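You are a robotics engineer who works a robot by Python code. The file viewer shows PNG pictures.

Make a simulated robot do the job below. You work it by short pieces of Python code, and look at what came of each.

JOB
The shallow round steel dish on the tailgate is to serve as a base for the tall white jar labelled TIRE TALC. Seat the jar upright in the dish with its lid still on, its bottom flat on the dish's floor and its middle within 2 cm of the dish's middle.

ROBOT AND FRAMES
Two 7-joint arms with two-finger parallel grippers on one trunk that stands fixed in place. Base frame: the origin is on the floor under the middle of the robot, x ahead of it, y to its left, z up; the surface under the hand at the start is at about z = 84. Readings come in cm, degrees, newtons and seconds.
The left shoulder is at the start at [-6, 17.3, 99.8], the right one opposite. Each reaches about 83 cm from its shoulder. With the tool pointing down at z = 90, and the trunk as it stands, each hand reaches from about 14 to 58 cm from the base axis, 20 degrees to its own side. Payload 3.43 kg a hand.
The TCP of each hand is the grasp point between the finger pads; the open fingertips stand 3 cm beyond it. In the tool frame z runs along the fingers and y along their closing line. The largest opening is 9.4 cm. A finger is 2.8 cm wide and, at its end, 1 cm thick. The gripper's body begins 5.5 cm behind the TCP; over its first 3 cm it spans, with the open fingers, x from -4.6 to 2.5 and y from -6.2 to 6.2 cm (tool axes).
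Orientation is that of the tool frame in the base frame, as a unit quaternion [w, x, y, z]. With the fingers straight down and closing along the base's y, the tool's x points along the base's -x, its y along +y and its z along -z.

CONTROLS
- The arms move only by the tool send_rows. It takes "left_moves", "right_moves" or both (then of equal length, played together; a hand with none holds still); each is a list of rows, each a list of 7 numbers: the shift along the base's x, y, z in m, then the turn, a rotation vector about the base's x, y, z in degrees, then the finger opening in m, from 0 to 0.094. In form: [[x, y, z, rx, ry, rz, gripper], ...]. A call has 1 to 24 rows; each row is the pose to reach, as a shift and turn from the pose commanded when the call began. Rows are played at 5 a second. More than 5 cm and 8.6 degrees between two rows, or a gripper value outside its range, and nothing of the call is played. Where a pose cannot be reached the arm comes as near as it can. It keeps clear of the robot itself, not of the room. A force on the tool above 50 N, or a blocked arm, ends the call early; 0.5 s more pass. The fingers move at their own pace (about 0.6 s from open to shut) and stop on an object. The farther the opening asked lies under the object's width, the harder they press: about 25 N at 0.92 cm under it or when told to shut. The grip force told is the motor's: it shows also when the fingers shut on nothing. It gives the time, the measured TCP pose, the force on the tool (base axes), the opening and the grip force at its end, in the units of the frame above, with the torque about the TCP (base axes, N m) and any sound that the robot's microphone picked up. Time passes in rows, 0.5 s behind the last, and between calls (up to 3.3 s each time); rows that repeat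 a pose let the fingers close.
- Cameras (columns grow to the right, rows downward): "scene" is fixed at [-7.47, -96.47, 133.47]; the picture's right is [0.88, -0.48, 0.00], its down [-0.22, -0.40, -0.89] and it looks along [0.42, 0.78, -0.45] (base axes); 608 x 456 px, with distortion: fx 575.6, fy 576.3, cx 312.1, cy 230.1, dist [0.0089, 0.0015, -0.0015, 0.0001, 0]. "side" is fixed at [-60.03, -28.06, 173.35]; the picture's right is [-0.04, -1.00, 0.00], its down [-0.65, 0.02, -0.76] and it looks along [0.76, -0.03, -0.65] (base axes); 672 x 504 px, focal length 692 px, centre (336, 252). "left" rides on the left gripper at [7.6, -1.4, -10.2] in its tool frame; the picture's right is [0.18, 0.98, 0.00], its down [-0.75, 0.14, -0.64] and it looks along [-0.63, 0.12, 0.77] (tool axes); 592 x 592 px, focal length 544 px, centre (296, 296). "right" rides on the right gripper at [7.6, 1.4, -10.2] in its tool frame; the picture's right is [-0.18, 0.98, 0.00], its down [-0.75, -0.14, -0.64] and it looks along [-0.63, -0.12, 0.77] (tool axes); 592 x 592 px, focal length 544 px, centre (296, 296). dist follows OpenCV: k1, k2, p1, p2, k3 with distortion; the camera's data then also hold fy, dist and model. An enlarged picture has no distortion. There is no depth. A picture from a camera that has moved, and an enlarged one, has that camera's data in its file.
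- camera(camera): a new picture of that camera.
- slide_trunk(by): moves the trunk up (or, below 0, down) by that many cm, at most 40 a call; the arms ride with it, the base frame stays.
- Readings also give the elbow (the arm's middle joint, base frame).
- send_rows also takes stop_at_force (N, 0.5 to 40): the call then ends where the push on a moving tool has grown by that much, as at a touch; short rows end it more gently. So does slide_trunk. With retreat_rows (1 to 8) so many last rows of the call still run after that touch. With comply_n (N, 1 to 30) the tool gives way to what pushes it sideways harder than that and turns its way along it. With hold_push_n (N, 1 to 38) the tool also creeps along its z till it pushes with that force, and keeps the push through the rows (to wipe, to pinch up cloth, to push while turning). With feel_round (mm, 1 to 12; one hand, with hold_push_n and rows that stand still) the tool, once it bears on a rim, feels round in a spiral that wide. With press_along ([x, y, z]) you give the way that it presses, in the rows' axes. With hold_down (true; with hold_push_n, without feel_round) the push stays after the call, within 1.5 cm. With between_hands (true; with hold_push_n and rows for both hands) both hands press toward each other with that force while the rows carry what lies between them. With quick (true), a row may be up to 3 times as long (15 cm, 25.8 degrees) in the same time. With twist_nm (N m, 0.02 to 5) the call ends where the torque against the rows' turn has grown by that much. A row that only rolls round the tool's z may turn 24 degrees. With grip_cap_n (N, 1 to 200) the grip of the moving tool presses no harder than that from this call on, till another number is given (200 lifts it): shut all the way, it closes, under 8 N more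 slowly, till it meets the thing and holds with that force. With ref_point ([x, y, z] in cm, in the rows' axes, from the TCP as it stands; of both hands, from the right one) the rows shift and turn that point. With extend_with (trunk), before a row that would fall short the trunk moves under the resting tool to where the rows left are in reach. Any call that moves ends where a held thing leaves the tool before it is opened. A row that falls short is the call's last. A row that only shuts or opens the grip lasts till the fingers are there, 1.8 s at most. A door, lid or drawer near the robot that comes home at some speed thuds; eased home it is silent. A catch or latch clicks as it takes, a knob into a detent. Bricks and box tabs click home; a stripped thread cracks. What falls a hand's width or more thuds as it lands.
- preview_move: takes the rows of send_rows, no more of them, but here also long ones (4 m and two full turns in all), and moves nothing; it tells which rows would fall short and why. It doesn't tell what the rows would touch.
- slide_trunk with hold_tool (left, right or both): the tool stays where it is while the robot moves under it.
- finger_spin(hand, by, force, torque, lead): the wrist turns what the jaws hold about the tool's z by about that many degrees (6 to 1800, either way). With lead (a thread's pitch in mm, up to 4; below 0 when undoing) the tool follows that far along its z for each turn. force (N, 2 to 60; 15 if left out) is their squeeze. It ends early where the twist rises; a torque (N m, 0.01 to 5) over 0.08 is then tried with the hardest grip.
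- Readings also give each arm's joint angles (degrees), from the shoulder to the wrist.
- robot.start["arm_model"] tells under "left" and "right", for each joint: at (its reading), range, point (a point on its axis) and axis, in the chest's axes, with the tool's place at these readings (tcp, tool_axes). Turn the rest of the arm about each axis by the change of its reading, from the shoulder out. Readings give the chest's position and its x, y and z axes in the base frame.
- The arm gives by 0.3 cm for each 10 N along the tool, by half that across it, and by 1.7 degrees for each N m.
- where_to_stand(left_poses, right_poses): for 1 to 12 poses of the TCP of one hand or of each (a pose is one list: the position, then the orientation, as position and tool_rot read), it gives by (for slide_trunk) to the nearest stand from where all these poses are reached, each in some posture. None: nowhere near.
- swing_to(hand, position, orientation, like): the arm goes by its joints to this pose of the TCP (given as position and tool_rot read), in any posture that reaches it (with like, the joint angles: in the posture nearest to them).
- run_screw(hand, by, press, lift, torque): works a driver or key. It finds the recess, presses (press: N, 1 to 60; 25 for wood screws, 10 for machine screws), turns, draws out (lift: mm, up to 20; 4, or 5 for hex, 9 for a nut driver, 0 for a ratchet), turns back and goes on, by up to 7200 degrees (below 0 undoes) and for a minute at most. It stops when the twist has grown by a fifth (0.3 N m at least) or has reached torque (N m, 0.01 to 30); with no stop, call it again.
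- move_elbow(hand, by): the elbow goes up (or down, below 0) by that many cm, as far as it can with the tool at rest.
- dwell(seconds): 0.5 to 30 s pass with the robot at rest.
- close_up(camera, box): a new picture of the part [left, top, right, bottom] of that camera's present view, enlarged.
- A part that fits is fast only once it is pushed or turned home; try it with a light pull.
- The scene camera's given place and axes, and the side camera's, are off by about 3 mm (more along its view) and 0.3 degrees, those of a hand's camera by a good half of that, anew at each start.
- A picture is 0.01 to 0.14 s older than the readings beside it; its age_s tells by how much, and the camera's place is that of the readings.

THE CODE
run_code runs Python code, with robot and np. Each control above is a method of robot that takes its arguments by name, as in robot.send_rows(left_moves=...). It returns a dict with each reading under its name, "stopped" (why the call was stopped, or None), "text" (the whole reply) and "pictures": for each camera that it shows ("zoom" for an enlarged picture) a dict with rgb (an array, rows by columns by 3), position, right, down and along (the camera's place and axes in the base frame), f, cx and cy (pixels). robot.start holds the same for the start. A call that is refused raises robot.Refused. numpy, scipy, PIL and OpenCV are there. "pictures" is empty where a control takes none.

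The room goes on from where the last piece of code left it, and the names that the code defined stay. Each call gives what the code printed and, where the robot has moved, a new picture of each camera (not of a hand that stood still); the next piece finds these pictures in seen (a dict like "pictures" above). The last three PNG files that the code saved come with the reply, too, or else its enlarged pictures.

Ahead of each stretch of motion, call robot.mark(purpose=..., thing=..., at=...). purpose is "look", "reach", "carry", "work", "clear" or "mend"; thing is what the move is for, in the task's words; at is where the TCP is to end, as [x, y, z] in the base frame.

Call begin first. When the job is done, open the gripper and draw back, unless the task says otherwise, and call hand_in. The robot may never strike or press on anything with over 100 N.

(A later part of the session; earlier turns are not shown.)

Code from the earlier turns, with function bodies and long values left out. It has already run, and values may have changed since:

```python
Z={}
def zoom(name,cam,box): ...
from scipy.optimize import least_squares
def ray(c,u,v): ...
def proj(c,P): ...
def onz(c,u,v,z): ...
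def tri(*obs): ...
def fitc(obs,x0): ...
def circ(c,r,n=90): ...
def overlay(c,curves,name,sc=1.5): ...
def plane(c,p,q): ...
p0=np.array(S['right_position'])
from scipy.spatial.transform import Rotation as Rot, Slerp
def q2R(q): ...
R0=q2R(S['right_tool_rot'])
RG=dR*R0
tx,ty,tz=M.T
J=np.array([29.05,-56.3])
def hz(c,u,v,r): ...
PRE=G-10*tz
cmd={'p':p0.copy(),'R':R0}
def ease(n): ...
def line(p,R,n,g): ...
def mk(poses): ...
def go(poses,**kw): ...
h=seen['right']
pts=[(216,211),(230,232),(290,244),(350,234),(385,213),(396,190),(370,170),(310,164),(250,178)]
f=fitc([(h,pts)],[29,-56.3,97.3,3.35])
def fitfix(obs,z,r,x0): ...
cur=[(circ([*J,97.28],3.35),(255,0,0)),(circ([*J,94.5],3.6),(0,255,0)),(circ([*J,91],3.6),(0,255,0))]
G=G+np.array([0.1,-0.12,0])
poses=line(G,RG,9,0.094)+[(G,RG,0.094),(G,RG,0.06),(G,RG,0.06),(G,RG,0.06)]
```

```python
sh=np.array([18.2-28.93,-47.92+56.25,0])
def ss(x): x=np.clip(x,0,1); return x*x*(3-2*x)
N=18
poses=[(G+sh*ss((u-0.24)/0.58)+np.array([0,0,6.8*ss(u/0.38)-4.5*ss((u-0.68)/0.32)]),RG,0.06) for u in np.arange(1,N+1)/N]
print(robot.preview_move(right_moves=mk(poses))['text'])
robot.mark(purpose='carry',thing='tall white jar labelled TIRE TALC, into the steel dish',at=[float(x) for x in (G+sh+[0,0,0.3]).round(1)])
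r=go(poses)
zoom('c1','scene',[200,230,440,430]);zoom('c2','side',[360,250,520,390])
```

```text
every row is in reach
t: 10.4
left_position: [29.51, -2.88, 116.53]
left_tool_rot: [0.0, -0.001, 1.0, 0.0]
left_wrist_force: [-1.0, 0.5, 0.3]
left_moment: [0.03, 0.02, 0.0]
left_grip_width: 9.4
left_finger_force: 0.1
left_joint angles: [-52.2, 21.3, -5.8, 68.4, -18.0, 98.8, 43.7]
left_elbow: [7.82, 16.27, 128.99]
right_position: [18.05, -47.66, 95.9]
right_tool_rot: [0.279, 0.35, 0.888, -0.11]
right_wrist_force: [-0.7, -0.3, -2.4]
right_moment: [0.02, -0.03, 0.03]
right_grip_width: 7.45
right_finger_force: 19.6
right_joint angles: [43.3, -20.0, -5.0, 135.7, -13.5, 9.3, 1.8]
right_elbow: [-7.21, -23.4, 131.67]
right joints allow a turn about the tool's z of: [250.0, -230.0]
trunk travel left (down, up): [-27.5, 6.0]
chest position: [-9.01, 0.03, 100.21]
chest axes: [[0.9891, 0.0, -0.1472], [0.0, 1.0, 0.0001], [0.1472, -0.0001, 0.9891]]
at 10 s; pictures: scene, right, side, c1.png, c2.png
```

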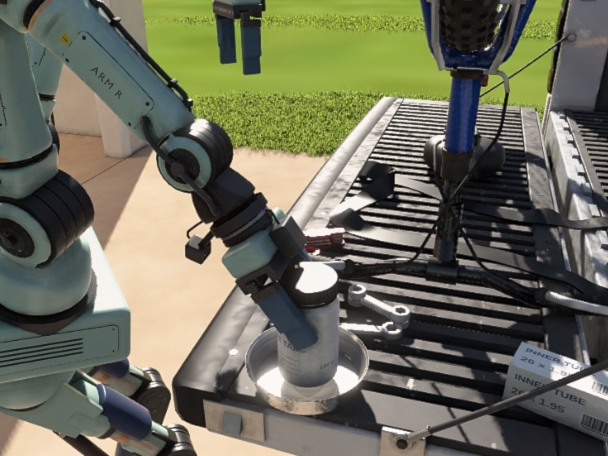

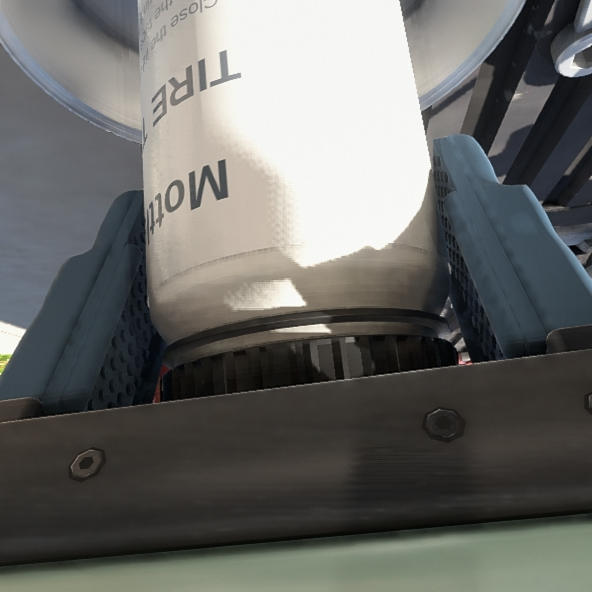

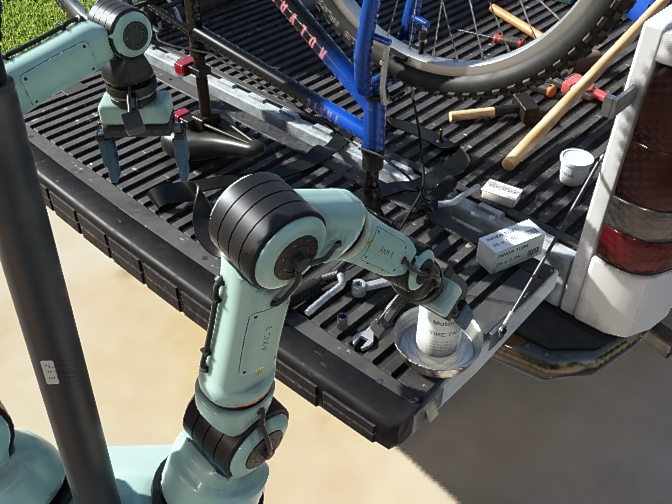

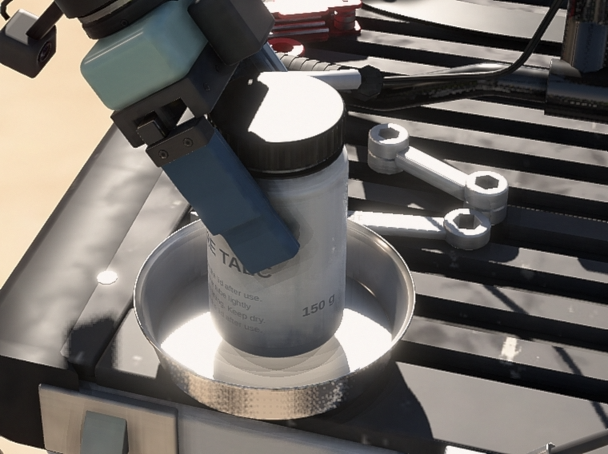

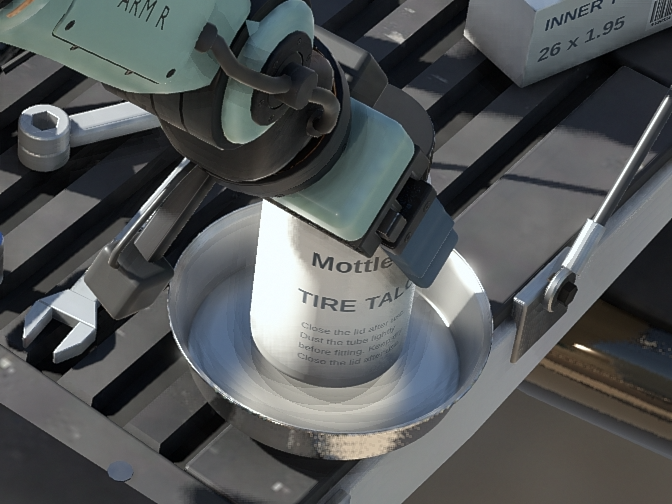

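```python
P=cmd['p'].copy()
robot.mark(purpose='carry',thing='tall white jar labelled TIRE TALC, onto the dish floor',at=[float(x) for x in (G+sh+[0,0,0.3]).round(1)])
poses=[(P-np.array([0,0,d]),RG,0.06) for d in (0.4,0.8,1.1,1.35,1.55,1.75,1.9,2.05,2.2,2.35,2.5,2.65,2.8)]
r=go(poses,stop_at_force=4)
zoom('d1','scene',[200,230,440,430]);zoom('d2','side',[360,250,520,390])
```

```text
t: 11.9
left_position: [29.5, -2.86, 116.53]
left_tool_rot: [0.0, -0.001, 1.0, 0.0]
left_wrist_force: [-0.7, -0.4, 0.3]
left_moment: [0.0, -0.07, 0.0]
left_grip_width: 9.4
left_finger_force: 0.0
left_joint angles: [-52.2, 21.3, -5.8, 68.4, -18.0, 98.8, 43.7]
left_elbow: [7.82, 16.27, 128.99]
right_position: [18.09, -47.7, 94.99]
right_tool_rot: [0.282, 0.348, 0.887, -0.111]
right_wrist_force: [0.4, -0.2, -0.1]
right_moment: [0.0, -0.02, -0.01]
right_grip_width: 7.45
right_finger_force: 19.3
right_joint angles: [43.7, -18.9, -5.0, 136.7, -13.7, 6.8, 1.8]
right_elbow: [-6.32, -23.68, 131.6]
right joints allow a turn about the tool's z of: [250.0, -230.0]
trunk travel left (down, up): [-27.5, 6.0]
chest position: [-9.01, 0.05, 100.21]
chest axes: [[0.9891, 0.0, -0.1472], [0.0, 1.0, -0.0001], [0.1472, 0.0001, 0.9891]]
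stopped in row 5 (right hand): the force on the tool changed by as much as was asked; the commanded pose now lies on the row's line, as far along as the tool got
at 12 s; pictures: scene, right, side, d1.png, d2.png
```

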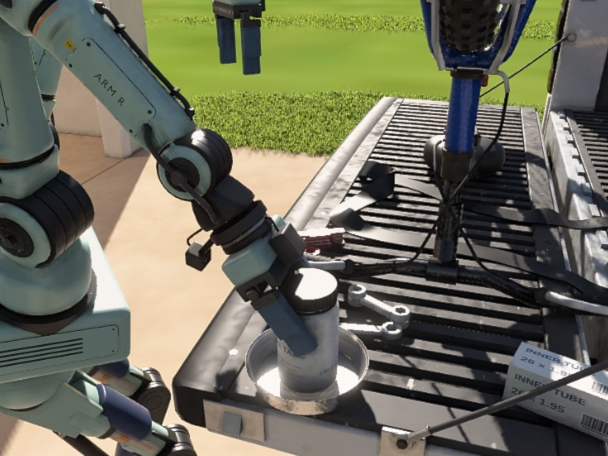

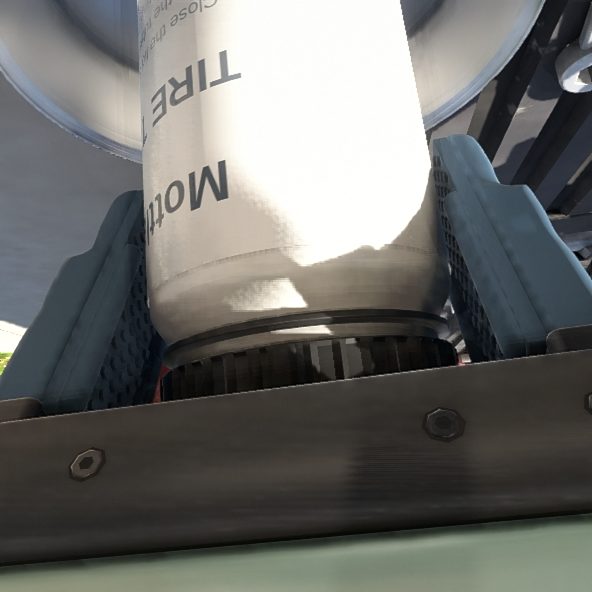

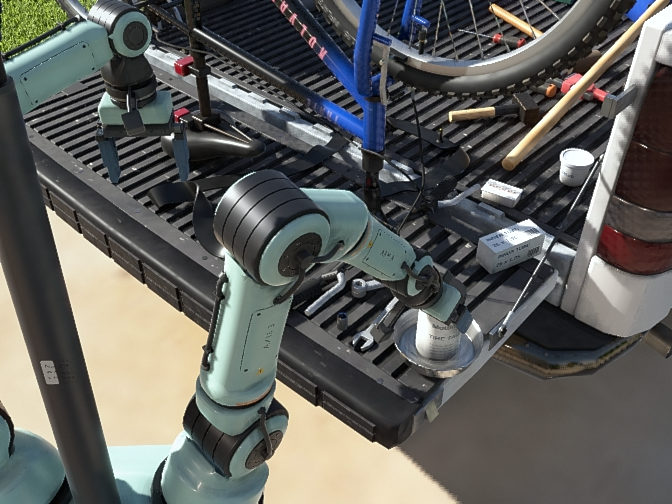

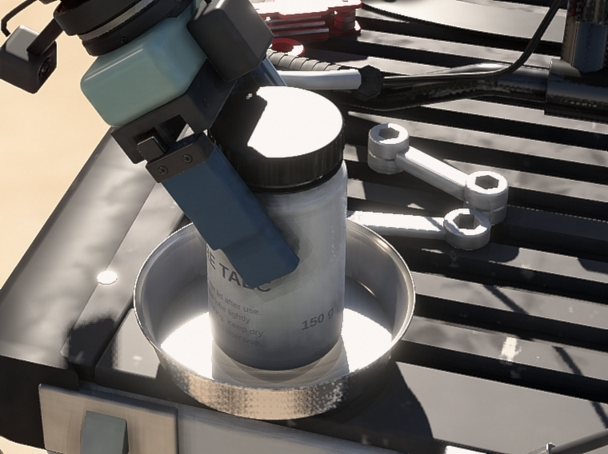

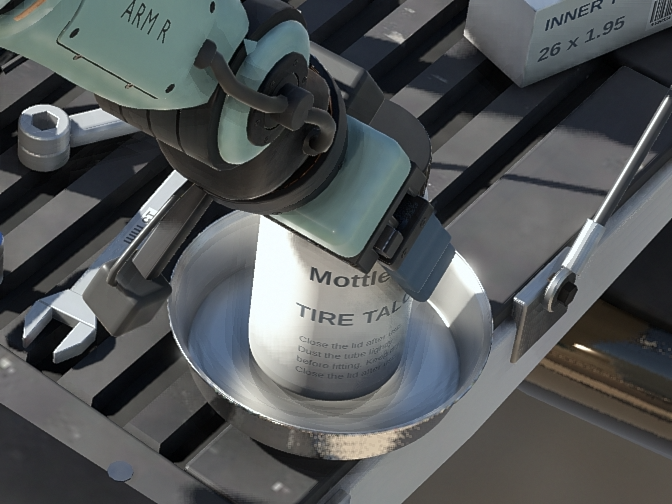

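```python
P=cmd['p'].copy();Rc=cmd['R']
END=P-12*tz+np.array([0,0,3])
poses=[(P,Rc,0.08),(P,Rc,0.094),(P,Rc,0.094)]+[(P-12*tz*s+np.array([0,0,3*s*s]),Rc,0.094) for s in ease(9)]
pv=robot.preview_move(right_moves=mk(poses))['text'];print(pv)
if 'every row is in reach' in pv:
    robot.mark(purpose='clear',thing='tall white jar labelled TIRE TALC',at=[float(x) for x in END.round(1)])
    r=go(poses)
    zoom('e1','scene',[200,240,440,425]);zoom('e2','side',[370,265,510,385])
```

```text
every row is in reach
t: 14.9
left_position: [29.51, -2.87, 116.53]
left_tool_rot: [0.0, -0.001, 1.0, 0.0]
left_wrist_force: [-0.5, -0.1, 0.3]
left_moment: [-0.02, 0.0, 0.02]
left_grip_width: 9.4
left_finger_force: 0.0
left_joint angles: [-52.2, 21.3, -5.8, 68.4, -18.0, 98.8, 43.7]
left_elbow: [7.82, 16.27, 128.99]
right_position: [12.81, -43.04, 107.98]
right_tool_rot: [0.282, 0.348, 0.887, -0.111]
right_wrist_force: [0.1, -0.7, 1.0]
right_moment: [-0.01, 0.0, 0.02]
right_grip_width: 9.41
right_finger_force: 0.0
right_joint angles: [40.1, -43.8, -3.3, 131.3, -11.4, 37.4, 0.1]
right_elbow: [-16.75, -14.39, 130.3]
right joints allow a turn about the tool's z of: [80.0, -220.0]
trunk travel left (down, up): [-27.5, 6.0]
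chest position: [-9.01, 0.04, 100.21]
chest axes: [[0.9891, 0.0, -0.1472], [0.0, 1.0, 0.0], [0.1472, 0.0, 0.9891]]
at 15 s; pictures: scene, right, side, e1.png, e2.png
```

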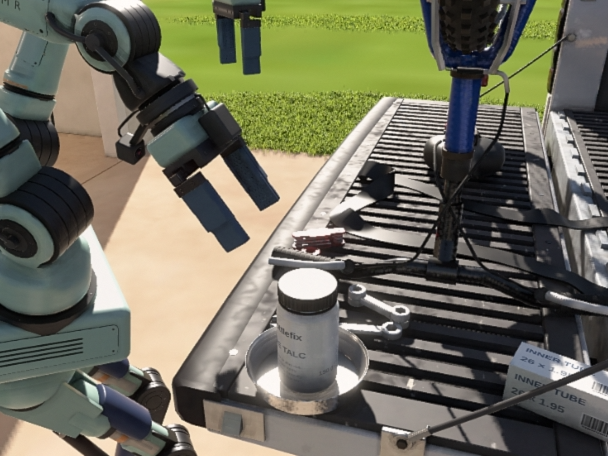

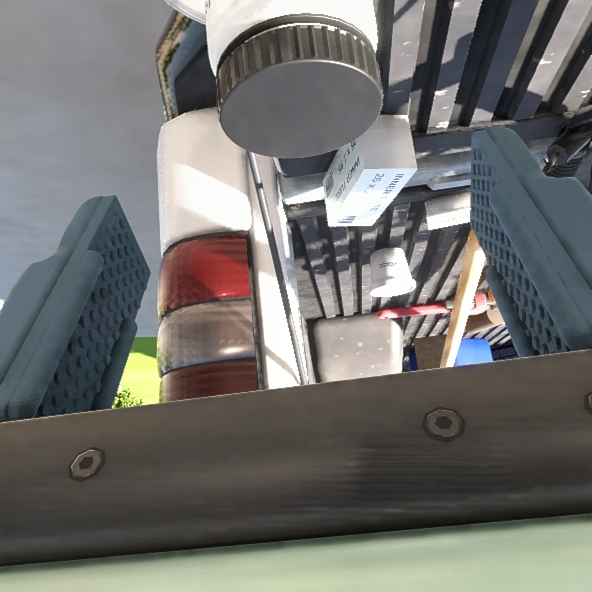

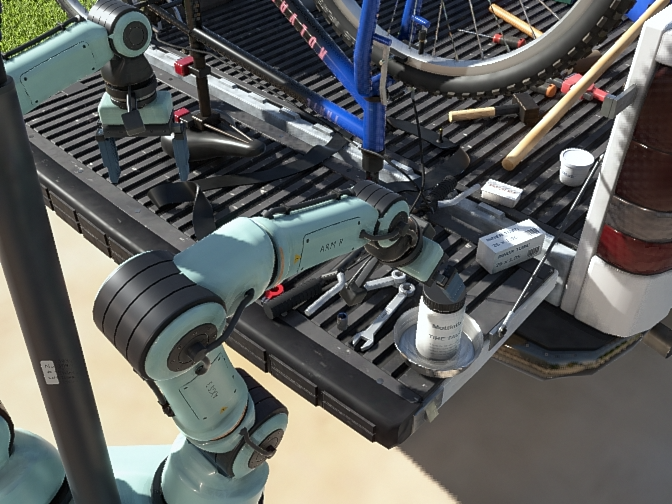

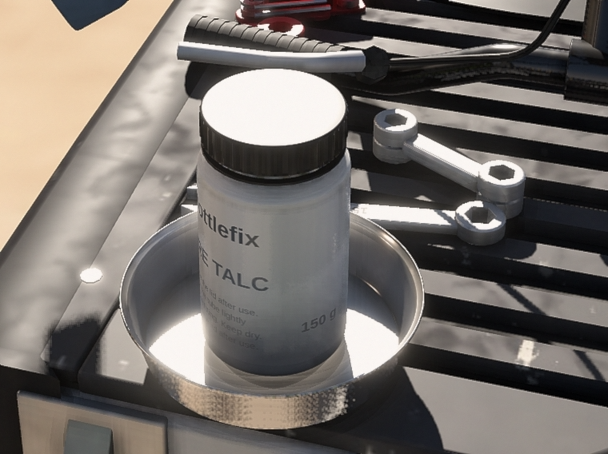

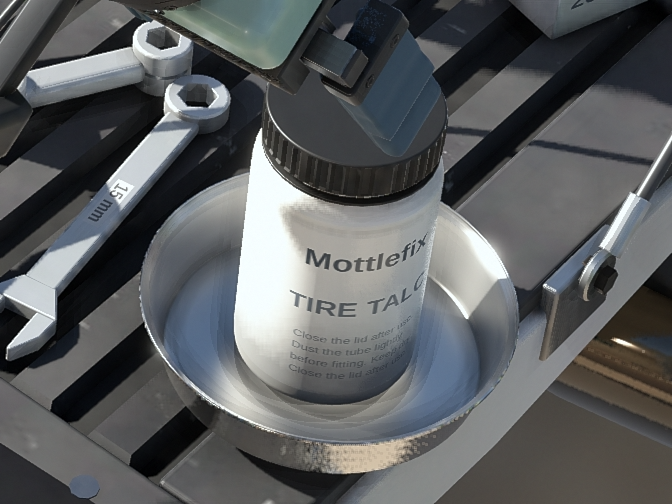

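```python
lid2=[(Z['e1'],[(201,106),(273,68),(346,110),(272,146),(225,79),(322,81),(222,134),(325,135)]),
      (Z['e2'],[(267,104),(447,118),(355,169),(295,151),(420,155)])]
L=fitc(lid2,[18.2,-47.9,98.5,3.35]);print(L)
d2=[(Z['e1'],[(119,296),(425,296),(272,398),(160,227),(385,227),(170,371),(375,371)]),
    (Z['e2'],[(139,282),(518,318),(340,445),(180,207),(470,226),(200,400),(460,410)])]
Dd=fitc(d2,[18.2,-47.9,88.2,7.45]);print(Dd)
print('offset',np.hypot(*(L[0][:2]-Dd[0][:2])))
cur=[(circ([18.18,-47.92,98.55],3.35),(255,0,0)),(circ([18.18,-47.92,85.7],3.6),(0,255,0)),(circ([18.18,-47.92,88.2],7.45),(255,0,0))]
overlay(Z['e1'],cur,'o1.png');overlay(Z['e2'],cur,'o2.png')
```

```text
(array([ 18.21, -47.9 ,  98.69,   3.34]), array([-0.09,  0.09,  0.06, -0.11, -0.05, -0.1 , -0.17,  0.01, -0.08,
        0.09,  0.11,  0.17,  0.07]))
(array([ 18.2 , -47.83,  88.18,   7.49]), array([-0.02,  0.01,  0.08,  0.11,  0.1 , -0.05,  0.05, -0.1 ,  0.03,
        0.04, -0.12, -0.06,  0.08, -0.16]))
offset 0.07071067811865525
at 15 s; pictures: o1.png, o2.png
```

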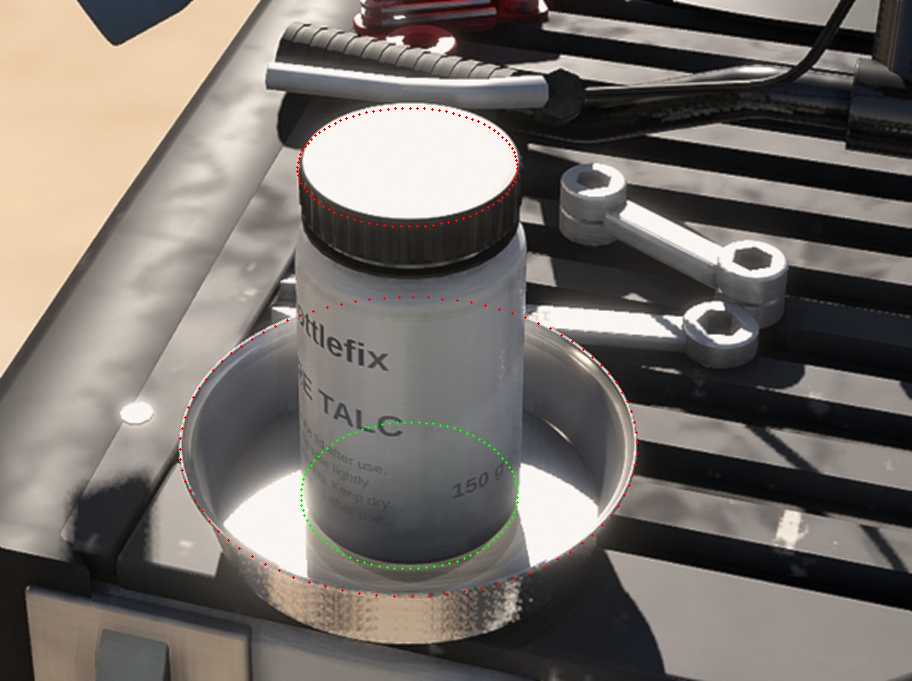

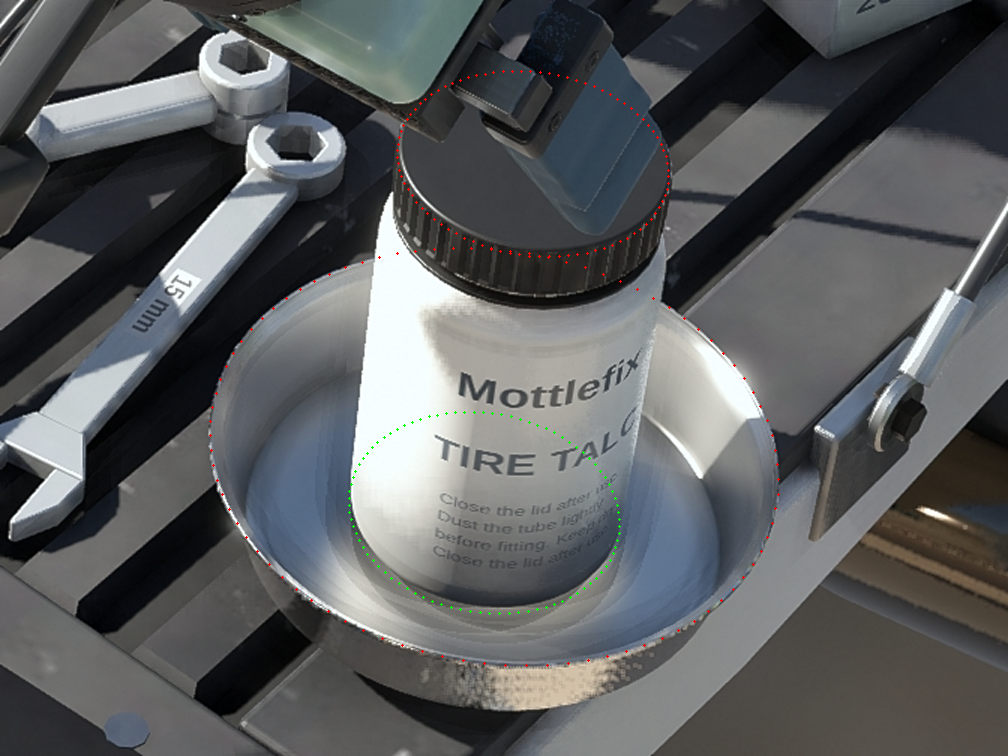

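Request:
hand_in()

```text
Handed in.
```

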